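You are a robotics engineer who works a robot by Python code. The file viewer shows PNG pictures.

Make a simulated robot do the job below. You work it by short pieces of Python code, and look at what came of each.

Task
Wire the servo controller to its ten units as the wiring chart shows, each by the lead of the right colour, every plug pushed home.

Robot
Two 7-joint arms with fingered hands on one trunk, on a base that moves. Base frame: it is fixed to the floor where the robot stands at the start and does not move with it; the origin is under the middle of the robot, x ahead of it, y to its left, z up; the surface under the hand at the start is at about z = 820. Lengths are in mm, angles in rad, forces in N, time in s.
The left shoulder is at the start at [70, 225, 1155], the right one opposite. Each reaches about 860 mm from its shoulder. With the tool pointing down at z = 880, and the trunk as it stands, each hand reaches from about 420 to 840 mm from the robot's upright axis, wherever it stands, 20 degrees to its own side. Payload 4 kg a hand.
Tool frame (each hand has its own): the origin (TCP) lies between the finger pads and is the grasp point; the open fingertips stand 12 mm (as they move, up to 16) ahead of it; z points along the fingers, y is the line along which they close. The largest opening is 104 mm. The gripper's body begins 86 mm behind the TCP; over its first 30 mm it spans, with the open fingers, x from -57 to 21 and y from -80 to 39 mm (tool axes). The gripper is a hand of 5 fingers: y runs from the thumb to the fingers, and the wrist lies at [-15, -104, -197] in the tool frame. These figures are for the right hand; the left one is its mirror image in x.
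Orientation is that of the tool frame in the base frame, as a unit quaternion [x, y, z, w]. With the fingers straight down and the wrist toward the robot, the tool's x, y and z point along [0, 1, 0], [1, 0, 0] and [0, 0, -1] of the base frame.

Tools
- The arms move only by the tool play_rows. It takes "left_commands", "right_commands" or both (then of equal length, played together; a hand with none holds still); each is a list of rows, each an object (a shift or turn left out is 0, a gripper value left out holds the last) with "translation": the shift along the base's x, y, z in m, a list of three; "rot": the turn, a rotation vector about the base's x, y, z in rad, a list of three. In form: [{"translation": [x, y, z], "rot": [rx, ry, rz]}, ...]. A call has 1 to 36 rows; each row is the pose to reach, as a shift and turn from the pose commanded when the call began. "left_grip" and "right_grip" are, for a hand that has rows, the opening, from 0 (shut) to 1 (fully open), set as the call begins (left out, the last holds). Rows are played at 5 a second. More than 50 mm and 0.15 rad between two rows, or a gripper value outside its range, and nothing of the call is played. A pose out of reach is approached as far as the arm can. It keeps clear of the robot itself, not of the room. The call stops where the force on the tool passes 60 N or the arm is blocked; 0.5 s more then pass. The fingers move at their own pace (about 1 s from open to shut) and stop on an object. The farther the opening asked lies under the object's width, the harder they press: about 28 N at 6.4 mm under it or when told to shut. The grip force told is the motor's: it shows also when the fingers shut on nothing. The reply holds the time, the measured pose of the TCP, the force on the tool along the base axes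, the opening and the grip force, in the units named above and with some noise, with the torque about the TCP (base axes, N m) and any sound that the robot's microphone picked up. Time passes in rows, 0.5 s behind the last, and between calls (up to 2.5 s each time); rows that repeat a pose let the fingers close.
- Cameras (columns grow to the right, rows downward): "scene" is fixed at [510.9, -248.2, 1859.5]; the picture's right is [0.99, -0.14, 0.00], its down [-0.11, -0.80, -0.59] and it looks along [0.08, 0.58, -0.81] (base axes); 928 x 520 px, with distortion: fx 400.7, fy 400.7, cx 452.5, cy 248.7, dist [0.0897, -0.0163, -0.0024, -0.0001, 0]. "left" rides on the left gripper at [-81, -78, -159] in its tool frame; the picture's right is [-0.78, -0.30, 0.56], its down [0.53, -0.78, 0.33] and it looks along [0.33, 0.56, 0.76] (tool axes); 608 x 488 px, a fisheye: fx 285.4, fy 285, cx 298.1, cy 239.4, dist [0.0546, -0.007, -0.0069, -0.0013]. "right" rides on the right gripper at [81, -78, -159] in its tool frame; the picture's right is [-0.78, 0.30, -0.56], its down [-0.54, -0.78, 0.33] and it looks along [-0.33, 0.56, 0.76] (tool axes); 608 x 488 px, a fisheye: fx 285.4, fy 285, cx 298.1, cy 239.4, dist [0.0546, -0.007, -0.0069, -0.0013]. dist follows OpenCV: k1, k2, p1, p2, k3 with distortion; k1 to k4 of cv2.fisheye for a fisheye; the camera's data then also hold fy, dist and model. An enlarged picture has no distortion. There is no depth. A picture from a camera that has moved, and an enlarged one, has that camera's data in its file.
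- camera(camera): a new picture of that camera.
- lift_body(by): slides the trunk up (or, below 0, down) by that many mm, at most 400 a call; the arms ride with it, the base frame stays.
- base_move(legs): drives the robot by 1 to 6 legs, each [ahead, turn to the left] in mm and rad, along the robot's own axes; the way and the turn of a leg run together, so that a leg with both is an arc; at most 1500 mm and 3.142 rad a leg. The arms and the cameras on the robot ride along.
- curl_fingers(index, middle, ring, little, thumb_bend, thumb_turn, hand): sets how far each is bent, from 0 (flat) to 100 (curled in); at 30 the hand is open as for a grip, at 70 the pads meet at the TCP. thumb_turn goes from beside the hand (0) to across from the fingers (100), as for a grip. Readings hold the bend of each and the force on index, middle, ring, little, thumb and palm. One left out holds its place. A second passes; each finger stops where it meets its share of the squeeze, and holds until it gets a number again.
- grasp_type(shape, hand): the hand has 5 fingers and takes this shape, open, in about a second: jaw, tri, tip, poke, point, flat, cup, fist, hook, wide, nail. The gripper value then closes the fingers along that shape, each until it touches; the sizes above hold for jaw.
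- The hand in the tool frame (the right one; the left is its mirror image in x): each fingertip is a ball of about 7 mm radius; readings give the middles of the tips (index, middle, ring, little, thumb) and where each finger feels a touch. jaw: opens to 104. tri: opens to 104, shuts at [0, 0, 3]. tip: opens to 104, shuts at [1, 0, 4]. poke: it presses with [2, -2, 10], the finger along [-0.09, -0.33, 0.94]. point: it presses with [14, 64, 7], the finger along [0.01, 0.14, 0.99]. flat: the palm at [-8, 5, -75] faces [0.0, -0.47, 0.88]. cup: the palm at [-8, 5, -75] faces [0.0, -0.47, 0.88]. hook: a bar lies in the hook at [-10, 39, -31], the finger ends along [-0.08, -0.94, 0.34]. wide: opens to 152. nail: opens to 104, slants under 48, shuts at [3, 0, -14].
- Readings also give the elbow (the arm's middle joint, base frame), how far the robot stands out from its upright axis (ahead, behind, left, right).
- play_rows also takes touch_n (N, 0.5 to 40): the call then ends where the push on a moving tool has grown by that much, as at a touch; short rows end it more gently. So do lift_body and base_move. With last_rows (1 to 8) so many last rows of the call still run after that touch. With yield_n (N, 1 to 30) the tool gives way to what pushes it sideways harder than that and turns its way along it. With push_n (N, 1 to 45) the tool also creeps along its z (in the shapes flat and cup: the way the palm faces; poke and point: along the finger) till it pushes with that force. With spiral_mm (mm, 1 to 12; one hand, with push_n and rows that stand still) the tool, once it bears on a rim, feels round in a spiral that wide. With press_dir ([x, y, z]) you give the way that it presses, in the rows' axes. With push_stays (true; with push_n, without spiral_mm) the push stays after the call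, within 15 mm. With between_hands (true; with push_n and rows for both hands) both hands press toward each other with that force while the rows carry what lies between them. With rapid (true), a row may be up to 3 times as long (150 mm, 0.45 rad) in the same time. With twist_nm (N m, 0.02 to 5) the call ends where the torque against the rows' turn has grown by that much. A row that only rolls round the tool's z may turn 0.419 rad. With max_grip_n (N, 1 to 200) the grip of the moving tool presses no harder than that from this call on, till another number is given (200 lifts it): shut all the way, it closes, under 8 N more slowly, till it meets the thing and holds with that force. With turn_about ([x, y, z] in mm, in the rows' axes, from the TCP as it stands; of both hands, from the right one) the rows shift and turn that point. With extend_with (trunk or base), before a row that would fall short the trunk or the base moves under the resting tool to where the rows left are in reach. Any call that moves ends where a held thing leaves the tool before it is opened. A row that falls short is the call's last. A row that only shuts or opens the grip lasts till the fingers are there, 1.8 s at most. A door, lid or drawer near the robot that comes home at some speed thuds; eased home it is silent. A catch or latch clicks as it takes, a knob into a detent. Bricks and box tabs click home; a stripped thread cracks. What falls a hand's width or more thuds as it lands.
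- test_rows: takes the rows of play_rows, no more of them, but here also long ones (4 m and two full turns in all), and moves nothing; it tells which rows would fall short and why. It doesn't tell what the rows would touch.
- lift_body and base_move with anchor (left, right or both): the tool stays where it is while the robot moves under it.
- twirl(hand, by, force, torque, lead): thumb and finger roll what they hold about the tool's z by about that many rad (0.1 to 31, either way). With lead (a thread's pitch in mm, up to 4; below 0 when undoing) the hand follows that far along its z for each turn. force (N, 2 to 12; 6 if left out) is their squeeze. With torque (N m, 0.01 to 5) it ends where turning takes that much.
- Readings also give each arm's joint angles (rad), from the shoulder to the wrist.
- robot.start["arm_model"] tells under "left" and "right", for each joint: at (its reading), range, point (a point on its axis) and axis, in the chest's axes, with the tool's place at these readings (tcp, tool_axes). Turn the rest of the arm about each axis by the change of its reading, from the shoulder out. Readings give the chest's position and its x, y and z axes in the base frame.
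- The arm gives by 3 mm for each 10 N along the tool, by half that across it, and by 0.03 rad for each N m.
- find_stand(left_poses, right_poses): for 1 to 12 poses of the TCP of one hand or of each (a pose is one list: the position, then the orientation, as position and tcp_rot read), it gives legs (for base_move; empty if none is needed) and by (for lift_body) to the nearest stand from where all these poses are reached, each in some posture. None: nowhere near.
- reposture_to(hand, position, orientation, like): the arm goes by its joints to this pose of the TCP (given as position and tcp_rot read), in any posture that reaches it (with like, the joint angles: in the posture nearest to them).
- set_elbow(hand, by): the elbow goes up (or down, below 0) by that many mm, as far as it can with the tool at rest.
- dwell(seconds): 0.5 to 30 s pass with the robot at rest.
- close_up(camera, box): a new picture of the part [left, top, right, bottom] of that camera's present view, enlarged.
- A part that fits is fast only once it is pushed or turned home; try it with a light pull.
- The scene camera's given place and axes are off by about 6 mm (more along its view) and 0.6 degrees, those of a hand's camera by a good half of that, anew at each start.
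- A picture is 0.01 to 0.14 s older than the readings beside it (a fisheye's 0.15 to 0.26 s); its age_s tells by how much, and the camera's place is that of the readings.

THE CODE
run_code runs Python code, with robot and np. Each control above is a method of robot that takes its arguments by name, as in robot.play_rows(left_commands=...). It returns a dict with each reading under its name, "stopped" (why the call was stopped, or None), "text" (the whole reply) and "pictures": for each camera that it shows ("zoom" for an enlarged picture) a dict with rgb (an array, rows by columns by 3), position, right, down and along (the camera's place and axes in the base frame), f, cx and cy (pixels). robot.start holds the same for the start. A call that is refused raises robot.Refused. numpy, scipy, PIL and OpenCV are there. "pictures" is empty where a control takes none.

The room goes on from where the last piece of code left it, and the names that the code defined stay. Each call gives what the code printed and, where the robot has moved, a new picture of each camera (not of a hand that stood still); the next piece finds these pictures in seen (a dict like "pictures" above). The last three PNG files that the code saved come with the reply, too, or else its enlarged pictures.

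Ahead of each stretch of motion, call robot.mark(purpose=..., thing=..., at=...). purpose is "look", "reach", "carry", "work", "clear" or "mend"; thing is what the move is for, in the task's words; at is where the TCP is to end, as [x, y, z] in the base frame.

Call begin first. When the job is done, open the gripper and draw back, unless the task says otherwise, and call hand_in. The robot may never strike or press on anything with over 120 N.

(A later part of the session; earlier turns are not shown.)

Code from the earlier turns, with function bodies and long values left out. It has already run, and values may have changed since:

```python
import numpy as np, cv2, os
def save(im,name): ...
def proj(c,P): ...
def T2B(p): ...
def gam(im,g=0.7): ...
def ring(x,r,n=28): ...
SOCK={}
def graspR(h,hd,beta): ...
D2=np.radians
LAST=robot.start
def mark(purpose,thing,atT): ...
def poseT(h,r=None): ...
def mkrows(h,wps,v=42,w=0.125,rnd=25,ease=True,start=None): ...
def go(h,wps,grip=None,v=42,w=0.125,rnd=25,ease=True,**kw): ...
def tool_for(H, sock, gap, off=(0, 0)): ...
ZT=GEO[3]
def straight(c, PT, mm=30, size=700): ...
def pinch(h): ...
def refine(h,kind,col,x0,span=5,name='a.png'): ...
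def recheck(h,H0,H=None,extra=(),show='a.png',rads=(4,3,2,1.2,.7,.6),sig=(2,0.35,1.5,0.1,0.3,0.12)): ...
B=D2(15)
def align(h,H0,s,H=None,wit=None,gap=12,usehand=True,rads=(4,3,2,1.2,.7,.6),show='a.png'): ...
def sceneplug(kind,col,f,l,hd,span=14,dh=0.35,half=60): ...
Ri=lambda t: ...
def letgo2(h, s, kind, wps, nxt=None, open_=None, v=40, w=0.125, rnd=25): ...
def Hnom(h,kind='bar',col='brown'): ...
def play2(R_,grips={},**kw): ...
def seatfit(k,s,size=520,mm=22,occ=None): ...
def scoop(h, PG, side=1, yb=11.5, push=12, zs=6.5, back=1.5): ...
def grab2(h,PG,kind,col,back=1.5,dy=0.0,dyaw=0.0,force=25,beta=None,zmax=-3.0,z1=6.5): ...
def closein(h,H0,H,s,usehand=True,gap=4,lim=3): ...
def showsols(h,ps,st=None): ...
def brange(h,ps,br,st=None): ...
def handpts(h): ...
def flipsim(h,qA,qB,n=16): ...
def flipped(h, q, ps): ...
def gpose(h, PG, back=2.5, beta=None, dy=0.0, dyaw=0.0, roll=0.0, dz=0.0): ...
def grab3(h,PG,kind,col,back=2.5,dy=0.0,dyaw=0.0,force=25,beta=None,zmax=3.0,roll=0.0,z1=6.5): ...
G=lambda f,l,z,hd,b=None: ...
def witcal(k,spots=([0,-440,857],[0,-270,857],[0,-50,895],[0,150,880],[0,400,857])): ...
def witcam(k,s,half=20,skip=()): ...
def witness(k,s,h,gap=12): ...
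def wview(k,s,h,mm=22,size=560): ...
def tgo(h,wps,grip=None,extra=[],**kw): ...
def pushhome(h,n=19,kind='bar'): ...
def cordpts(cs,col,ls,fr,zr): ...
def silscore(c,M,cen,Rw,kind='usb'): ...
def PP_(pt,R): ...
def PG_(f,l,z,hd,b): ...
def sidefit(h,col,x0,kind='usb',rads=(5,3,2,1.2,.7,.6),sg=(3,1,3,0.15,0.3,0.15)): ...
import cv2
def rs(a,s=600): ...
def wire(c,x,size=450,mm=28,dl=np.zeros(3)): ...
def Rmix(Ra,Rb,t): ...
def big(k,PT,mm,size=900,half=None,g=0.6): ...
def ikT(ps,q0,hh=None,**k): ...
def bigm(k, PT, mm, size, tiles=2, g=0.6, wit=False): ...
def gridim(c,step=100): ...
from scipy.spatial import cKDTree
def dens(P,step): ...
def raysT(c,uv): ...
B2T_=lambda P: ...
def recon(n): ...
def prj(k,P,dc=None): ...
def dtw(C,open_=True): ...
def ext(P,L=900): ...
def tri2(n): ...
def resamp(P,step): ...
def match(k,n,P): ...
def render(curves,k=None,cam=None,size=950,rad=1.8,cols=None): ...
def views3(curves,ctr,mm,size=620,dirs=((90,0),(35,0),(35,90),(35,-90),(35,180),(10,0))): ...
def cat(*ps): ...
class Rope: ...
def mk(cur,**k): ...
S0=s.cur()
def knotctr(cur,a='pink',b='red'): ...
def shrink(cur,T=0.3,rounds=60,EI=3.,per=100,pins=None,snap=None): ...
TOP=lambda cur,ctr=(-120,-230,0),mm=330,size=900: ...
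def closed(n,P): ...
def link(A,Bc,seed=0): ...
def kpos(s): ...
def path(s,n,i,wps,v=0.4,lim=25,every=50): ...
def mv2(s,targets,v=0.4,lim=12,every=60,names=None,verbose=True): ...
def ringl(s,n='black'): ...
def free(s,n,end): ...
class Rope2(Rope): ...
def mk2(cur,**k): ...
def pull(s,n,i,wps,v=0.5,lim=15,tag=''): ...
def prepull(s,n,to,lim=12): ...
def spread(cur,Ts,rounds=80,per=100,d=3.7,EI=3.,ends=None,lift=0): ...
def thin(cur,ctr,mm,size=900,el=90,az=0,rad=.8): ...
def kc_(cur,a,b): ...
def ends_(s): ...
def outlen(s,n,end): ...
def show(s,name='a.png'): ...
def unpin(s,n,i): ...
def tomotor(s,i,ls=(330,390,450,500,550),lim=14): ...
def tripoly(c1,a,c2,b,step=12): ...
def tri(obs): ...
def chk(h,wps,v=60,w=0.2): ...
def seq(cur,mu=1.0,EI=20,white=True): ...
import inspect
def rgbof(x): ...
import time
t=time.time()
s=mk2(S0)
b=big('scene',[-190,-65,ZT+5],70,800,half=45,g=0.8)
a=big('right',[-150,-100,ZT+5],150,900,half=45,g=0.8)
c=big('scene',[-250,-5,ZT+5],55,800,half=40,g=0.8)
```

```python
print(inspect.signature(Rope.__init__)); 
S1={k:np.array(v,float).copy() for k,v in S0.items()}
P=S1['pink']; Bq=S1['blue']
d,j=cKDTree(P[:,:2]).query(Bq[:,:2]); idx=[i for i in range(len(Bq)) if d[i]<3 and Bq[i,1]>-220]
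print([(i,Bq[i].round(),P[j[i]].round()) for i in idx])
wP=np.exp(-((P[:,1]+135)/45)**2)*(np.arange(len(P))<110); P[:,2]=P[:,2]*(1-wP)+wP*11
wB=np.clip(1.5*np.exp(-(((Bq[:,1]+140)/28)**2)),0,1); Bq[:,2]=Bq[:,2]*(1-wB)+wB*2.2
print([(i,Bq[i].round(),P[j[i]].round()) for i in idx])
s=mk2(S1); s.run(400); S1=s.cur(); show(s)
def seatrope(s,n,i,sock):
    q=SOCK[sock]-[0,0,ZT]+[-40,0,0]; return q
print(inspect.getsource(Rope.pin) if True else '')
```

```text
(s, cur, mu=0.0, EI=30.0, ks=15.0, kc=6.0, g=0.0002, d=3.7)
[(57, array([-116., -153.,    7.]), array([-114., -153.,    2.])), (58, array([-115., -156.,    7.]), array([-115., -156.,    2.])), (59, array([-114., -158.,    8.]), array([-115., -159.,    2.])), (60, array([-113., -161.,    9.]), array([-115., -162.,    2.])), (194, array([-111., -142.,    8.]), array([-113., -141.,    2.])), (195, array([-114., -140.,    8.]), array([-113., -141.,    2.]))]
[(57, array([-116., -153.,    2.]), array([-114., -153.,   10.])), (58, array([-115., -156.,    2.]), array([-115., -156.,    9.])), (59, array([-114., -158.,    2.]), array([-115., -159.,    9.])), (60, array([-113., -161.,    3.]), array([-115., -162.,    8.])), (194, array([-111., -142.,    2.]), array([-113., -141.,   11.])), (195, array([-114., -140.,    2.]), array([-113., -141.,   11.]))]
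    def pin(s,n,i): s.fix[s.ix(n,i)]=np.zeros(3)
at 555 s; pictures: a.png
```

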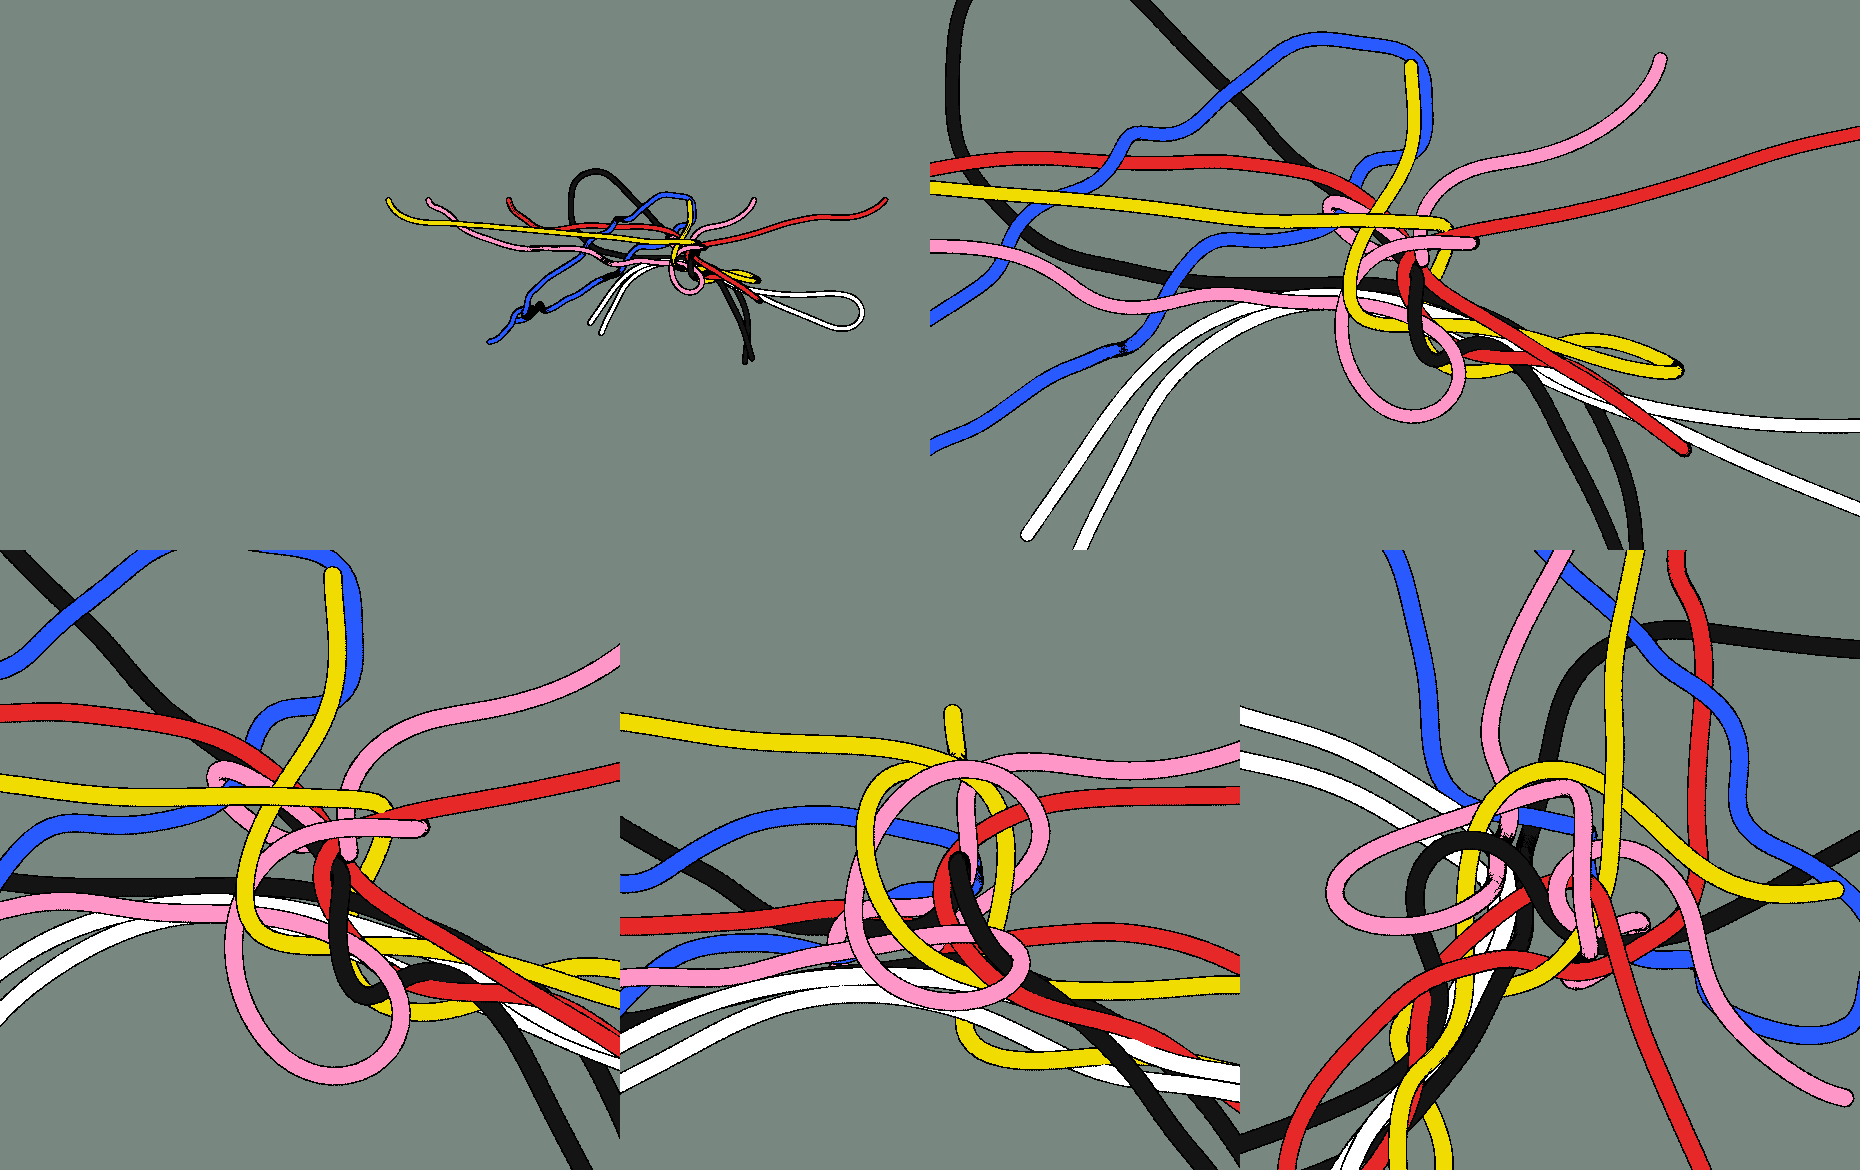

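```python
S1={k:np.array(v,float).copy() for k,v in S0.items()}
P=S1['pink']; Bq=S1['blue']
wP=np.clip(1.3*np.exp(-((P[:,1]+148)/35)**2),0,1)*(np.arange(len(P))<110); P[:,2]=P[:,2]*(1-wP)+wP*13
s=mk2(S1); s.run(200); S1=s.cur()
P=S1['pink']; Bq=S1['blue']; d,j=cKDTree(P[:,:2]).query(Bq[:,:2]); idx=[i for i in range(len(Bq)) if d[i]<3 and Bq[i,1]>-220]
print([(i,Bq[i].round(),P[j[i]].round()) for i in idx],s.pen)
def q(sock): return SOCK[sock]-[0,0,ZT]+[-42,0,0]
t=time.time()
for mu in (0.3,):
    s=mk2(S1,mu=mu); pull(s,'blue',-1,[(-250,40,50),(-150,250,60),(-60,290,45)],tag='X: B1->PANEL first'); print('B2 at',s.cur()['blue'][0].round())
    s=mk2(S1,mu=mu); pull(s,'blue',-1,[(-250,20,60),(-120,-90,115),q('5')],tag='Y: B1->5'); print('B2 at',s.cur()['blue'][0].round())
    pull(s,'blue',0,[(-240,-20,50),(-150,250,60),(-60,290,45)],tag='Y: B2->PANEL'); SY=s.cur()
    s=mk2(S1,mu=mu); pull(s,'blue',0,[(-235,-30,60),(-120,-90,115),q('5')],tag='Z: B2->5')
    pull(s,'blue',-1,[(-250,40,50),(-150,250,60),(-60,290,45)],tag='Z: B1->PANEL'); SZ=s.cur()
print(time.time()-t)
save(np.hstack([TOP(SY,(-120,-100,0),420,900),TOP(SZ,(-120,-100,0),420,900)]),'a.png')
```

```text
[(57, array([-116., -152.,    6.]), array([-114., -153.,   13.])), (58, array([-115., -155.,    7.]), array([-114., -156.,   13.])), (59, array([-114., -157.,    8.]), array([-115., -159.,   13.])), (60, array([-113., -160.,    9.]), array([-115., -159.,   13.])), (194, array([-111., -142.,    8.]), array([-113., -141.,   13.])), (195, array([-114., -140.,    7.]), array([-113., -141.,   13.]))] 0.062168620134156694
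X: B1->PANEL first blue[-1] -> [-60. 290.  45.]  max 1.3 last 0.4 | knot [-112. -264.   21.] pen 0.1 | bl -0.0/0.7
B2 at [-223.  -39.    2.]
Y: B1->5 blue[-1] -> [ -42. -104.  109.]  max 0.7 last 0.2 | knot [-109. -285.   23.] pen 0.0 | 
B2 at [-238.  -33.    2.]
Y: B2->PANEL blue[0] -> [-60. 290.  45.]  max 0.8 last 0.5 | knot [-112. -273.   24.] pen 0.0 | bl 0.8/0.2
Z: B2->5 blue[0] -> [ -42. -104.  109.]  max 0.5 last 0.1 | knot [-104. -281.   24.] pen 0.0 | 
Z: B1->PANEL blue[-1] -> [-60. 290.  45.]  max 1.3 last 0.6 | knot [-112. -260.   19.] pen 0.0 | bl 0.3/0.5
56.3741090297699
at 555 s; pictures: a.png
```

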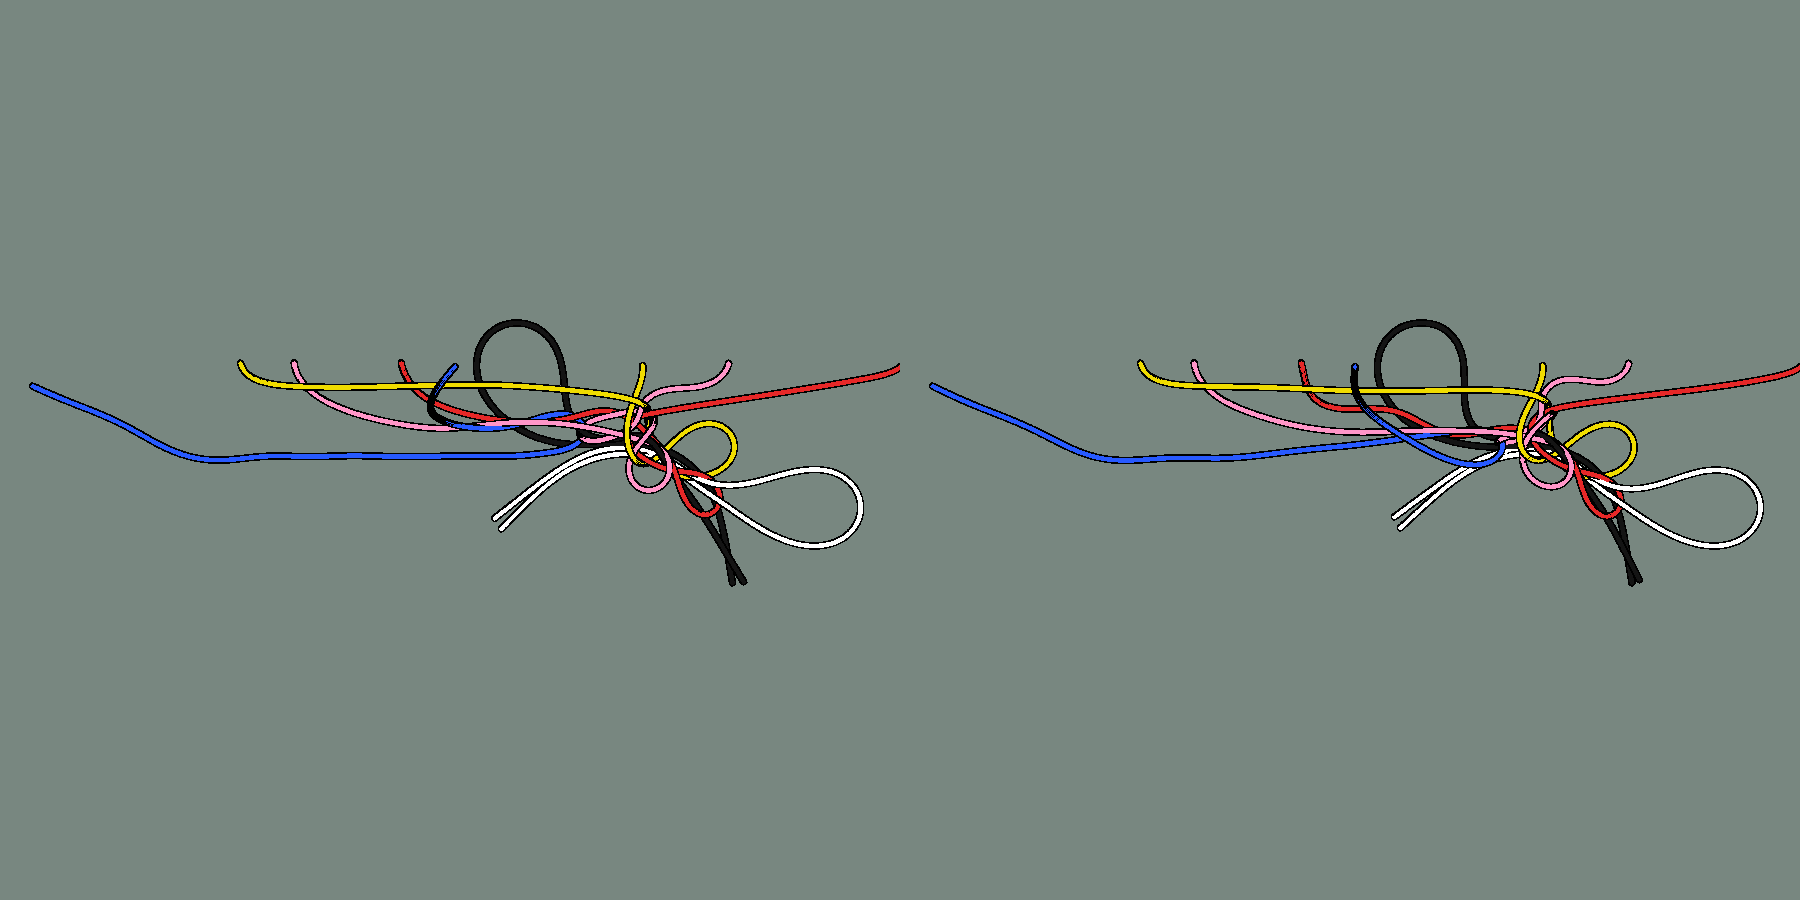

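```python
h='left'
PG,im=sceneplug('usb','blue',-276,26,D2(140)); print(PG.round(2),np.degrees(PG[3]))
r=letgo2(h,'WIPER','bar',None,open_=24)
a=big('left',SOCK['WIPER']+[-15,0,0],40,600); b=big('right',SOCK['WIPER']+[-15,0,0],50,600,half=14); c=big('scene',SOCK['WIPER']+[-15,0,0],60,600)
save(np.hstack([a['rgb'],b['rgb'],c['rgb']]),'a.png'); save(im,'b.png')
```

```text
blue score 0.91 [-276.4   23.9  824.6] hd 141.3 pitch 0.3 roll -1.3
[-276.4    23.92  824.6     2.47    0.01   -0.02] 141.32474842296006
t559.4 left at [-49.2 434.7 891.7] F(tab) [-0.2 -0.1  0.3] open 24.3 grip 0.1 q [ 1.87  1.72 -2.05  1.23 -2.24  1.29 -1.29] | stopped: None | left joints allow a turn about the tool's z of: [1.222, -0.873]
at 559 s; pictures: scene, left, a.png, b.png
```

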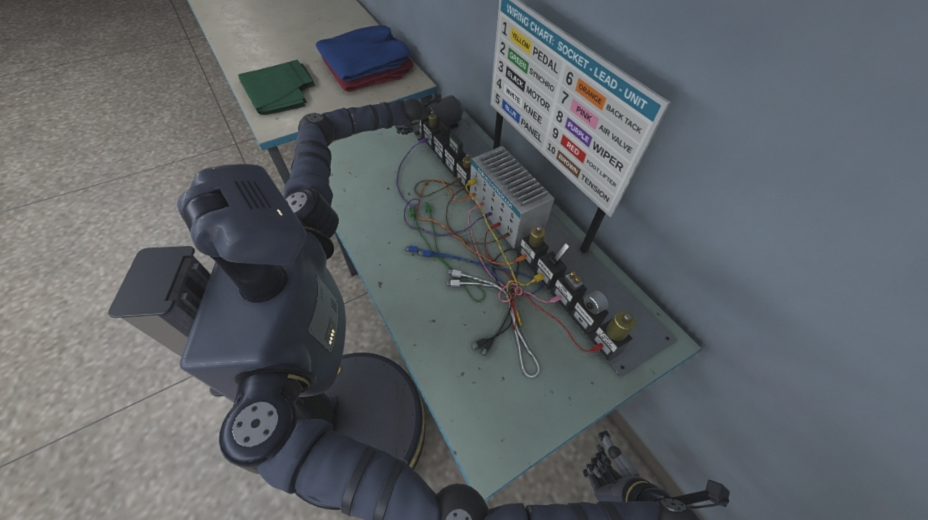

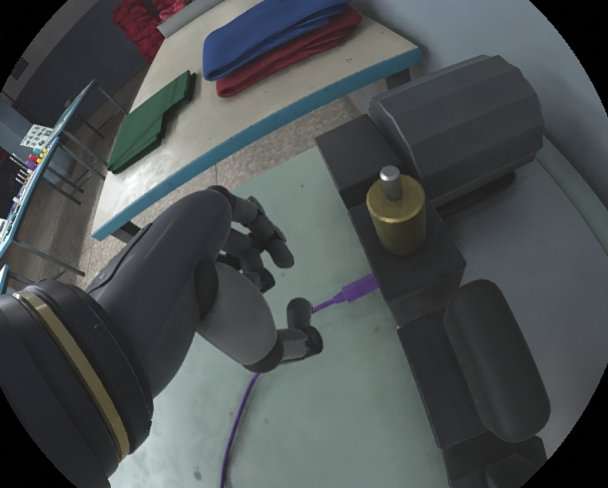

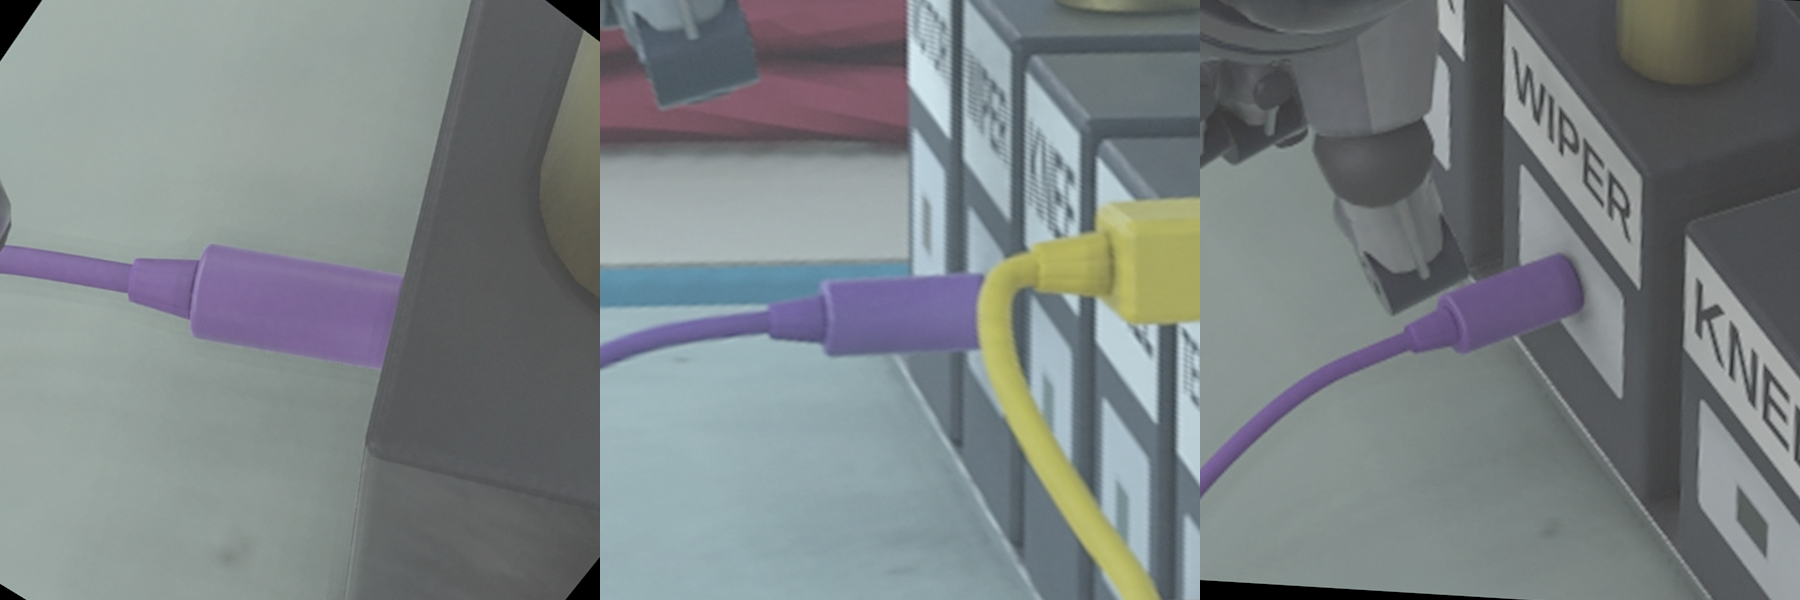

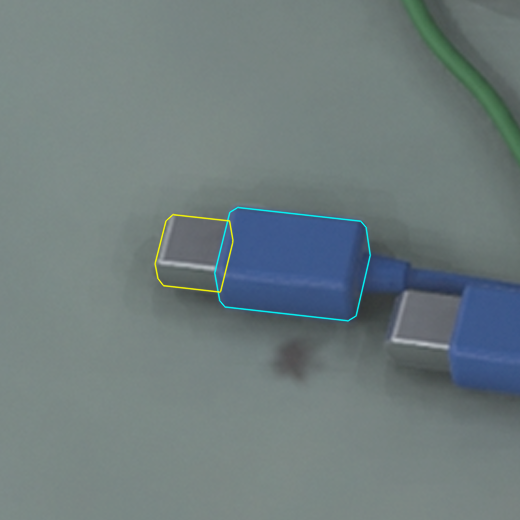

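```python
tgt,Rg=gpose(h,PG,back=3.0)
w1=[G(-130,380,ZT+110,25),G(-220,200,ZT+120,80),(tgt+[0,0,70],graspR(h,PG[3]-0.1,B)),(tgt+[0,0,22],Rg)]
print(chk(h,w1), len(mkrows(h,w1)))
Hn=Hnom(h,'usb','blue'); Pt,Rt=tool_for(Hn,'PANEL',18)
w2=[(tgt,Rg),(tgt+[0,0,45],Rg),G(-230,130,ZT+70,105),G(-140,270,ZT+60,70),G(-80,285,ZT+45,20),(Pt,Rt)]
print(chk(h,w1+w2))
print(robot.test_rows(left_commands=mkrows(h,w1))['text'][:600])
```

```text
True 22
True
every row is in reach
left fingertips at the last pose, as now bent (base frame): [[486.0, 488.0, 848.0], [510.0, 505.0, 877.0], [529.0, 503.0, 880.0], [541.0, 500.0, 884.0], [498.0, 525.0, 848.0]]
at 559 s; pictures: scene
```

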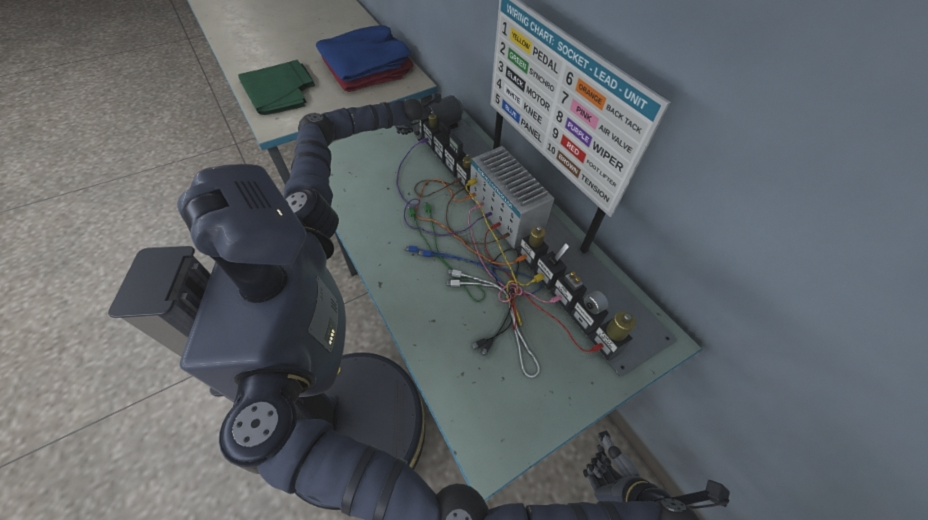

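```python
mark('reach','blue plug',tgt)
r=go(h,w1,grip=25/104,rnd=60)
PG=refine(h,'usb','blue',PG)
```

```text
t564.4 left at [-273.9   21.6  834.4] F(tab) [-0.1  1.   0. ] open 25.0 grip 0.0 q [ 0.13  1.49 -0.5   1.94 -1.09  1.4   1.7 ] | stopped: None | left joints allow a turn about the tool's z of: [3.316, -1.745]
blue score 0.93 [-278.6   24.6  826. ] hd 141.2 pitch 0.8 roll -1.9
in tool [-2.7  1.4  9.4]
at 564 s; pictures: scene, left, a.png
```

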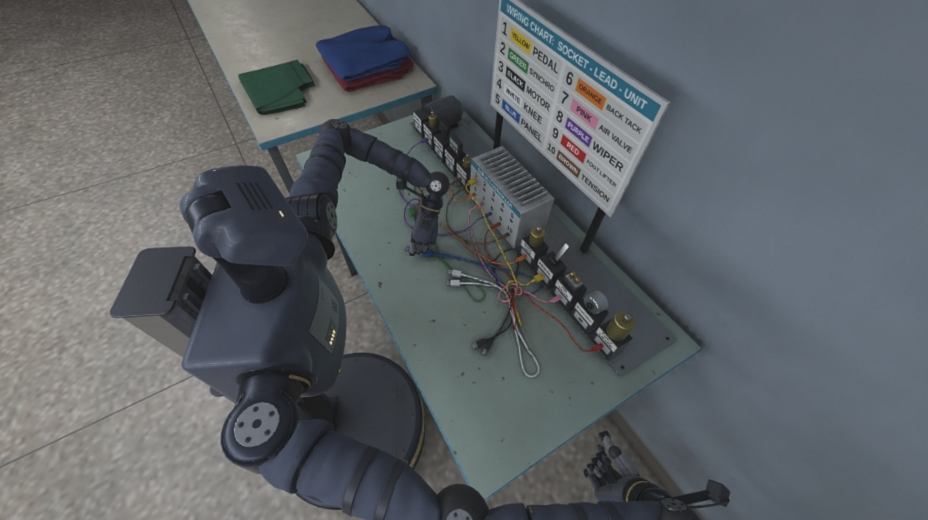

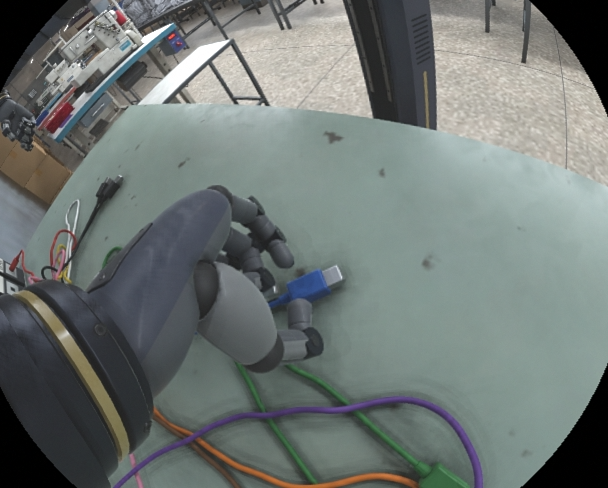

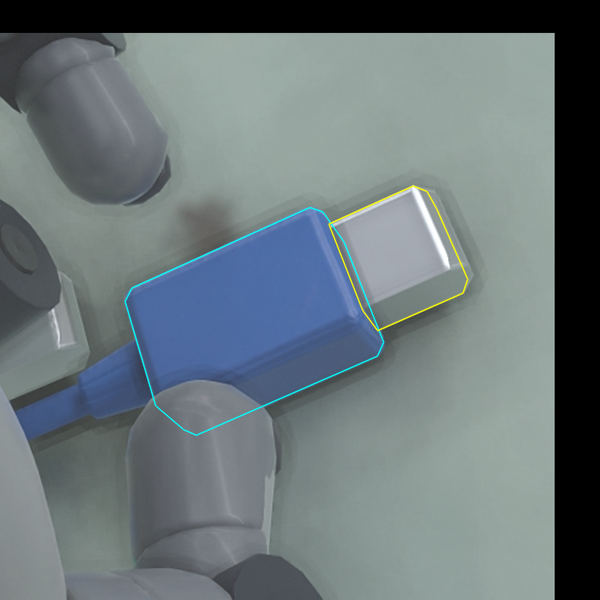

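```python
H0=grab3(h,PG,'usb','blue',back=3.0)
```

```text
t567.1 left at [-274.6   20.6  814.1] F(tab) [-0.4 -0.6  0.1] open 25.0 grip 0.1 q [ 0.13  1.44 -0.52  1.91 -1.13  1.39  1.69] | stopped: stopped in row 11 (left hand): the force on the tool changed by as much as was asked; the commanded pose now lies on the row's line, as far along as the tool got | left_touch: [-, -, [30.7, 18.2, -28.9], -, -] ; left joints allow a turn about the tool's z of: [3.491, -1.047] ; stopped in row 11 (left hand): the force on the tool changed by as much as was asked; the commanded pose now lies on the row's line, as far along as the tool got
height over plan 1.1
t569.5 left at [-275.1   20.7  813.7] F(tab) [ 0.7 -0.9  3.4] open 11.3 grip 24.8 q [ 0.12  1.44 -0.52  1.91 -1.13  1.39  1.69] | stopped: None | left_mean force: [-0.09, 0.36, 3.11] ; left_touch: [[-0.3, 7.5, -8.6], -, [31.1, 5.9, -38.9], -, [-0.6, -8.7, -9.7]] ; right_mean force: [-0.24, -0.33, 0.1] ; left joints allow a turn about the tool's z of: [3.491, -1.047]
[-5.3, 13.6, -13.0] [-2.9, -15.0, -15.1] [21.5, 0.0, 2.2, 0.1, 22.5, 0.0]
blue score 0.93 [-278.2   24.1  825.7] hd 140.6 pitch 0.7 roll -0.4
in hand: centre [ -7.38  -0.55 -10.91] pinch in plug [-4.  -0.2  2.2] yaw pitch roll [-0.9 -0.4 -0.2] sd [0.17 0.17 0.3 ] [0.4 0.7 1.4]
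at 570 s; pictures: scene, left, a.png
```

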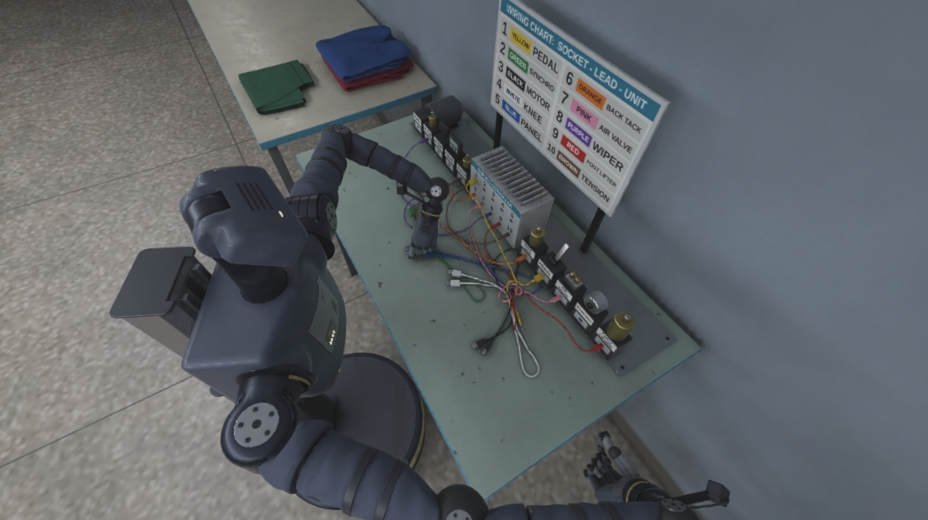

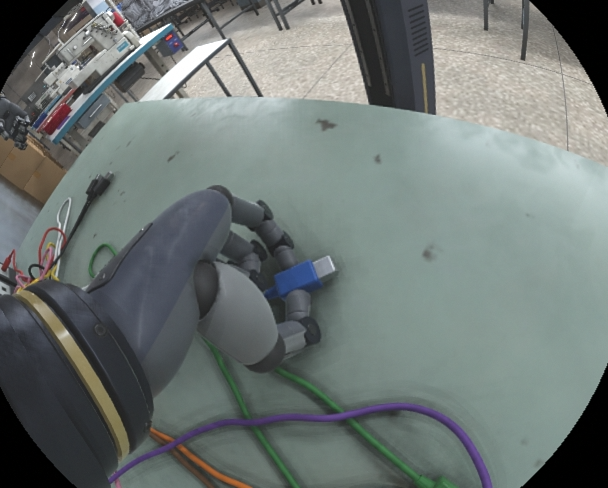

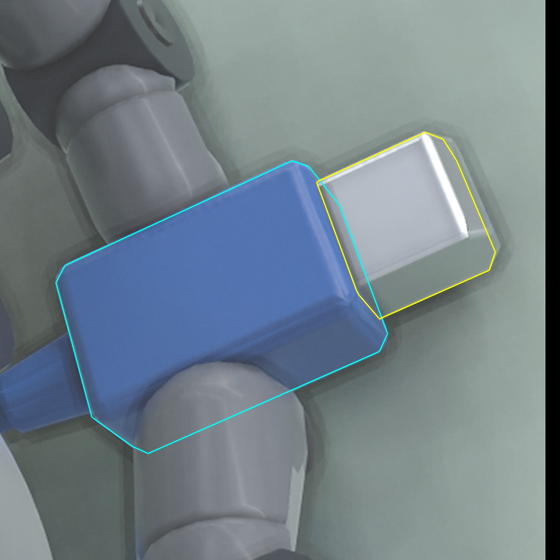

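```python
p,R=poseT(h); Pt,Rt=tool_for(H0,'PANEL',18)
w2=[(p+[0,0,12],R),(p+[6,6,45],graspR(h,D2(138),B)),G(-190,110,ZT+75,108),G(-130,230,ZT+62,88)]
print(chk(h,w2+[G(-95,300,ZT+45,65),G(-70,285,ZT+35,20),(Pt,Rt)]))
mark('carry','blue plug',Pt)
r=go(h,w2,v=24,w=0.1,rnd=30)
H=recheck(h,H0)
```

```text
True
t573.6 left at [-132.6  229.5  877.4] F(tab) [ 0.2 -0.4 -0.1] open 10.6 grip 24.5 q [ 1.43  1.41 -1.7   1.32 -1.52  2.    0.43] | stopped: None | left_touch: [[-1.1, 8.6, -8.7], -, -, -, [-0.6, -9.4, -10.3]] ; left joints allow a turn about the tool's z of: [3.491, -2.618]
in hand: centre [ -7.23  -0.65 -10.79] pinch in plug [-4.2 -0.6  2.4] yaw pitch roll [ 0.3 -0.3 -1.8] sd [0.19 0.18 0.34] [0.5 0.8 2.3]
at 574 s; pictures: scene, left, a.png
```

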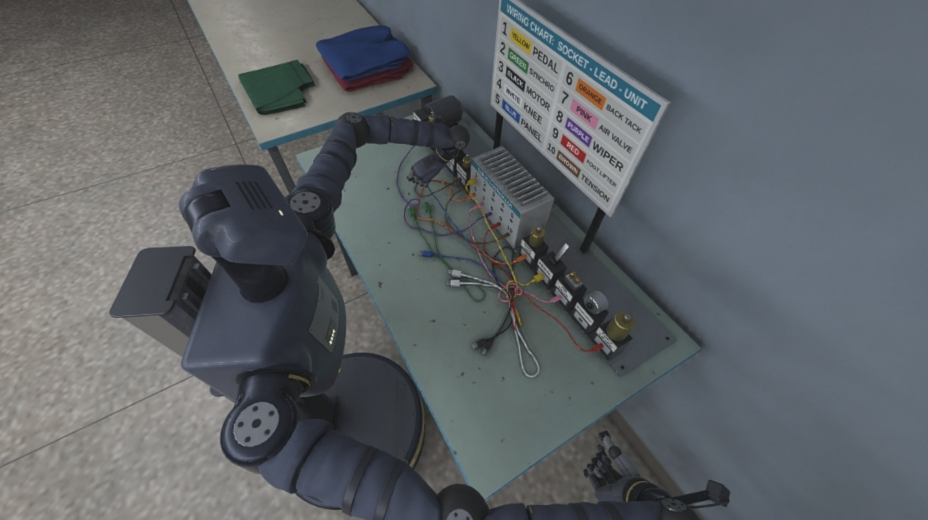

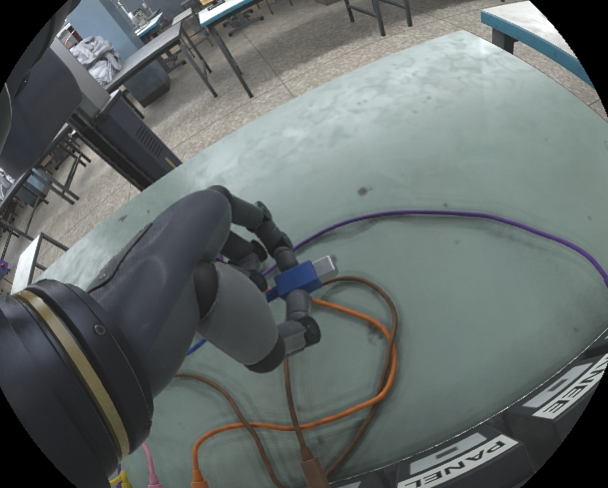

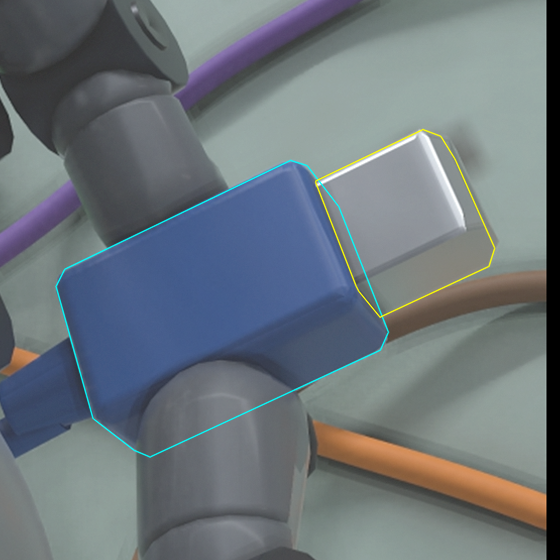

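```python
Pt,Rt=tool_for(H,'PANEL',17)
w2=[G(-105,305,ZT+52,72),G(-78,292,ZT+36,28),(Pt,Rt)]
r=tgo(h,w2,v=20,w=0.11,rnd=25)
H=recheck(h,H0,H,show='b.png')
H=align(h,H0,'PANEL',H,gap=17)
```

```text
t577.4 left at [-44.1 269.4 847.6] F(tab) [-1.1 -1.5 -0.8] open 10.5 grip 25.0 q [ 1.32  1.59 -1.71  1.64 -2.31  1.41 -0.76] | stopped: None | left_touch: [[-1.9, 8.1, -8.8], -, -, -, [-1.8, -8.9, -10.1]] ; left joints allow a turn about the tool's z of: [3.491, -6.283]
in hand: centre [ -7.2   -0.78 -10.39] pinch in plug [-4.  -0.4  3. ] yaw pitch roll [ 3.   0.1 -1.1] sd [0.19 0.18 0.33] [0.6 1.  2.8]
witness: stored pose only
in hand [ -7.2  -0.7 -10.3] ypr [ 2.4 -0.8  1.7] delta [-1.6 -0.2 -1.4] sd [0.4 0.6 1. ] [0.2 1.  0.4]
tip depth -17.6 left -0.1 up 0.9 | yaw 2.6 pitch 0.4 roll 3.7
at 578 s; pictures: scene, left, b.png, a.png
```

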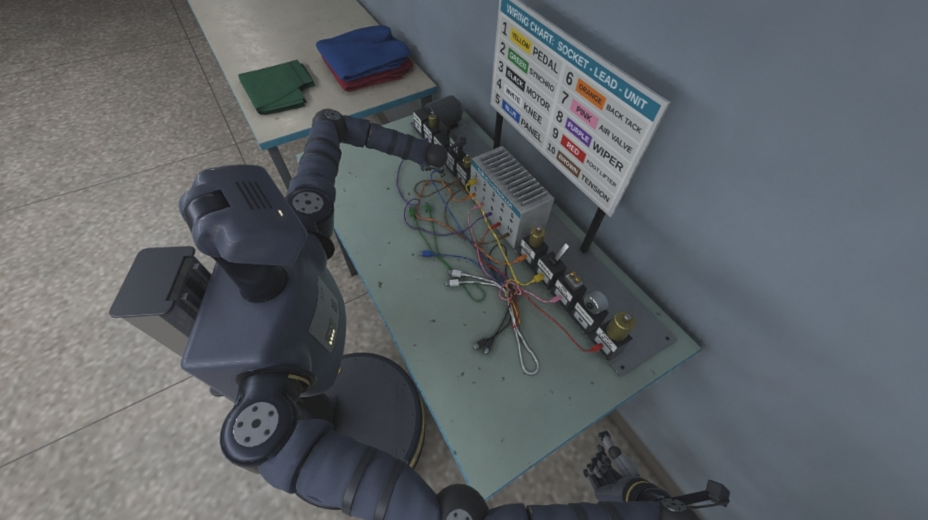

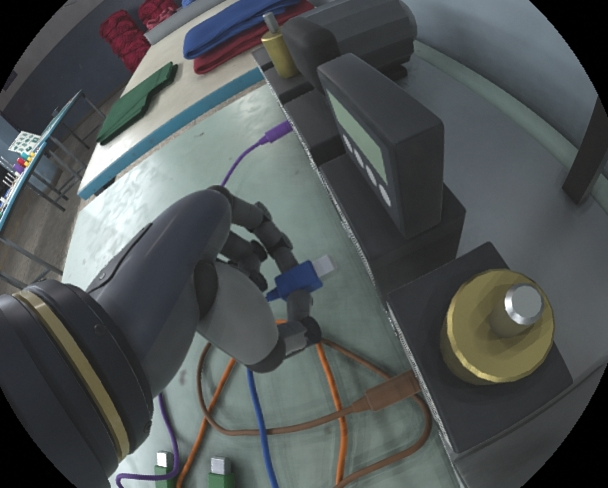

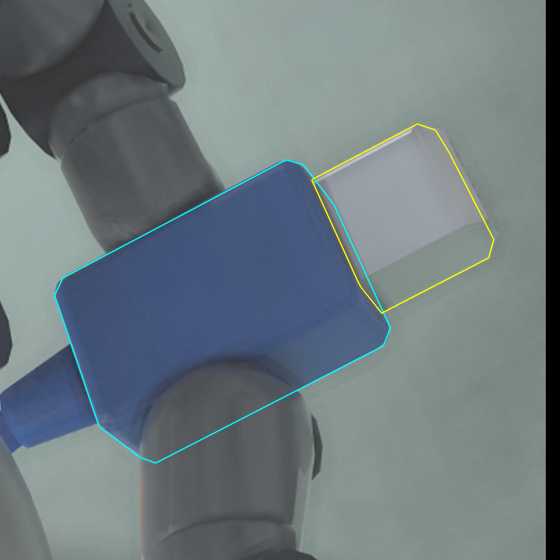

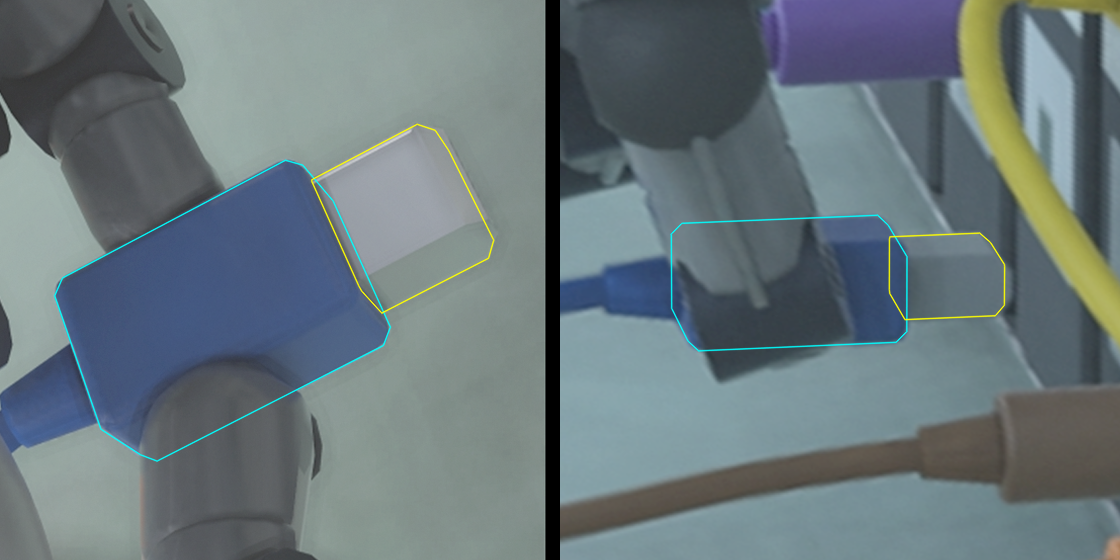

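```python
def sockout(c,s,kind='usb',col=(255,0,255)):
    q=proj(c,T2B(SOCK[s]+(ring(0,3.35) if kind=='bar' else np.array([[0,a*6.6,b*4.6] for a,b in((1,1),(1,-1),(-1,-1),(-1,1))])))); cv2.polylines(c['rgb'],[(q*16).round().astype(np.int32)],True,col,1,cv2.LINE_AA,4)
c,ok=witcam('right','PANEL'); c=straight(c,SOCK['PANEL']+[-8,25,8],50,1000); c['rgb']=gam(c['rgb'],0.65).copy()
for s_ in ('PANEL','KNEE','MOTOR'): sockout(c,s_)
save(c['rgb'],'a.png')
c=big('scene',SOCK['PANEL']+[-10,0,0],70,800); sockout(c,'PANEL'); sockout(c,'KNEE'); save(c['rgb'],'b.png')
```

```text
witness: stored pose only
at 578 s; pictures: a.png, b.png
```

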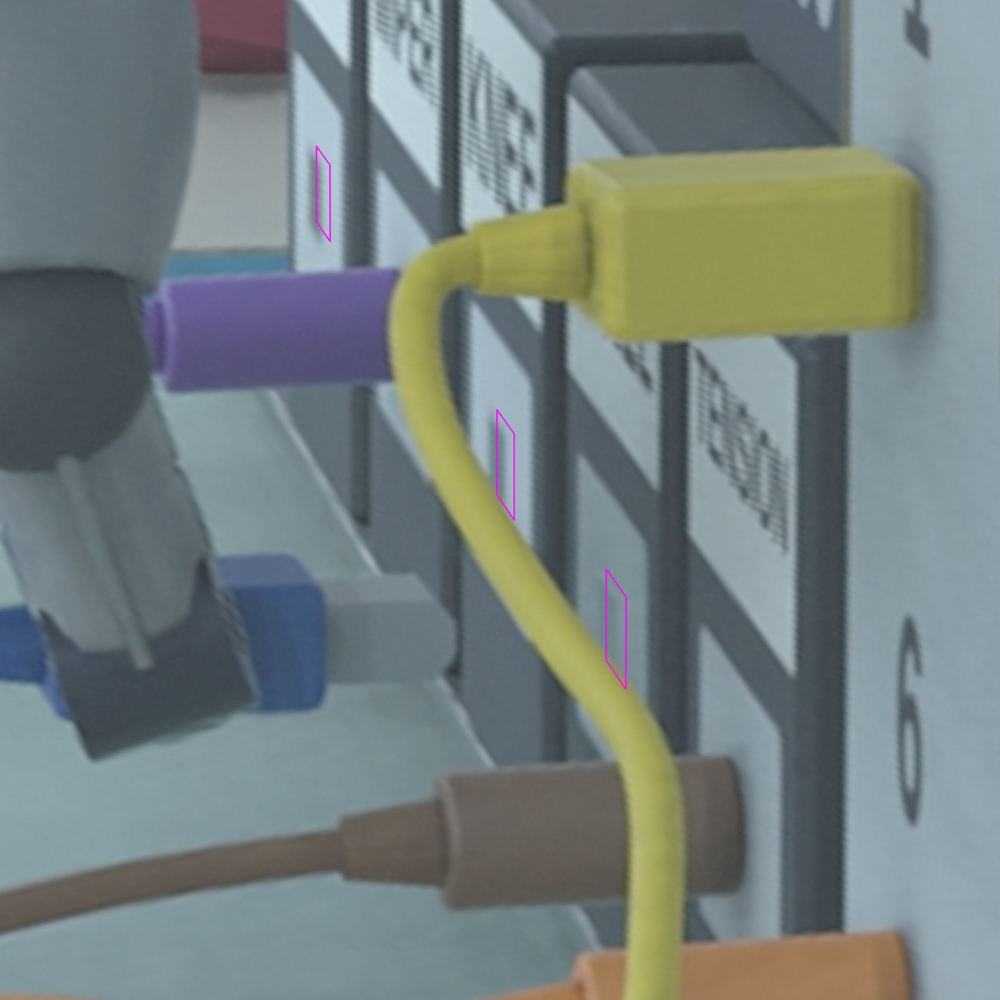

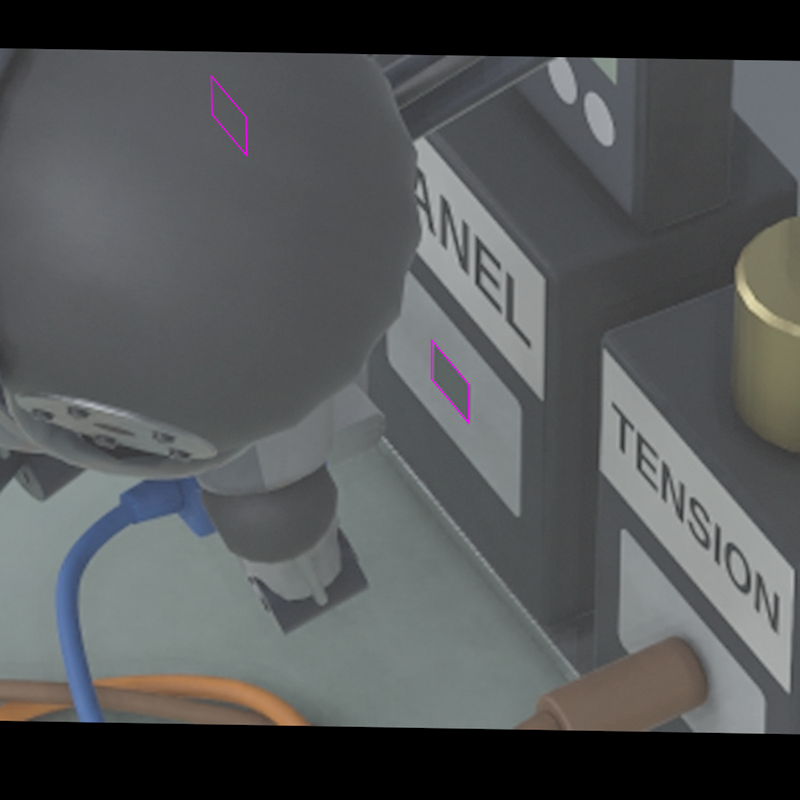

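```python
H=closein(h,H0,H,'PANEL')
c=big('scene',SOCK['PANEL']+[-10,0,0],35,600); sockout(c,'PANEL'); save(c['rgb'],'c.png')
```

```text
t578.9 left at [-31.9 271.9 846.2] F(tab) [-0.8 -1.7 -0.3] open 10.5 grip 25.6 q [ 1.32  1.59 -1.7   1.58 -2.25  1.32 -0.86] | stopped: None | left_touch: [[-3.1, 6.8, -8.8], -, -, -, [-1.9, -9.8, -9.9]] ; left joints allow a turn about the tool's z of: [2.967, -2.618]
witness: stored pose only
in hand [ -7.3  -0.9 -10.4] ypr [ 2.7 -0.9  2.2] delta [-1.  -0.1 -0.8] sd [0.4 0.6 0.8] [0.2 1.  0.4]
tip depth -4.0 left 1.2 up -0.0 | yaw 0.1 pitch 0.2 roll 0.4
t581.3 left at [-25.6 271.5 845.2] F(tab) [-2.3 -0.9 -0.7] open 10.1 grip 25.4 q [ 1.32  1.57 -1.69  1.56 -2.24  1.32 -0.87] | stopped: stopped in row 7 (left hand): the force on the tool changed by as much as was asked; the commanded pose now lies on the row's line, as far along as the tool got | left_touch: [[-2.4, 7.1, -9.4], -, -, -, [-2.2, -10.1, -9.9]] ; left joints allow a turn about the tool's z of: [2.967, -1.92] ; stopped in row 7 (left hand): the force on the tool changed by as much as was asked; the commanded pose now lies on the row's line, as far along as the tool got
tip depth 1.3 left 1.2 up -0.3 | yaw 0.1 pitch 0.0 roll 0.2
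witness: stored pose only
at 581 s; pictures: scene, left, a.png, b.png, c.png
```

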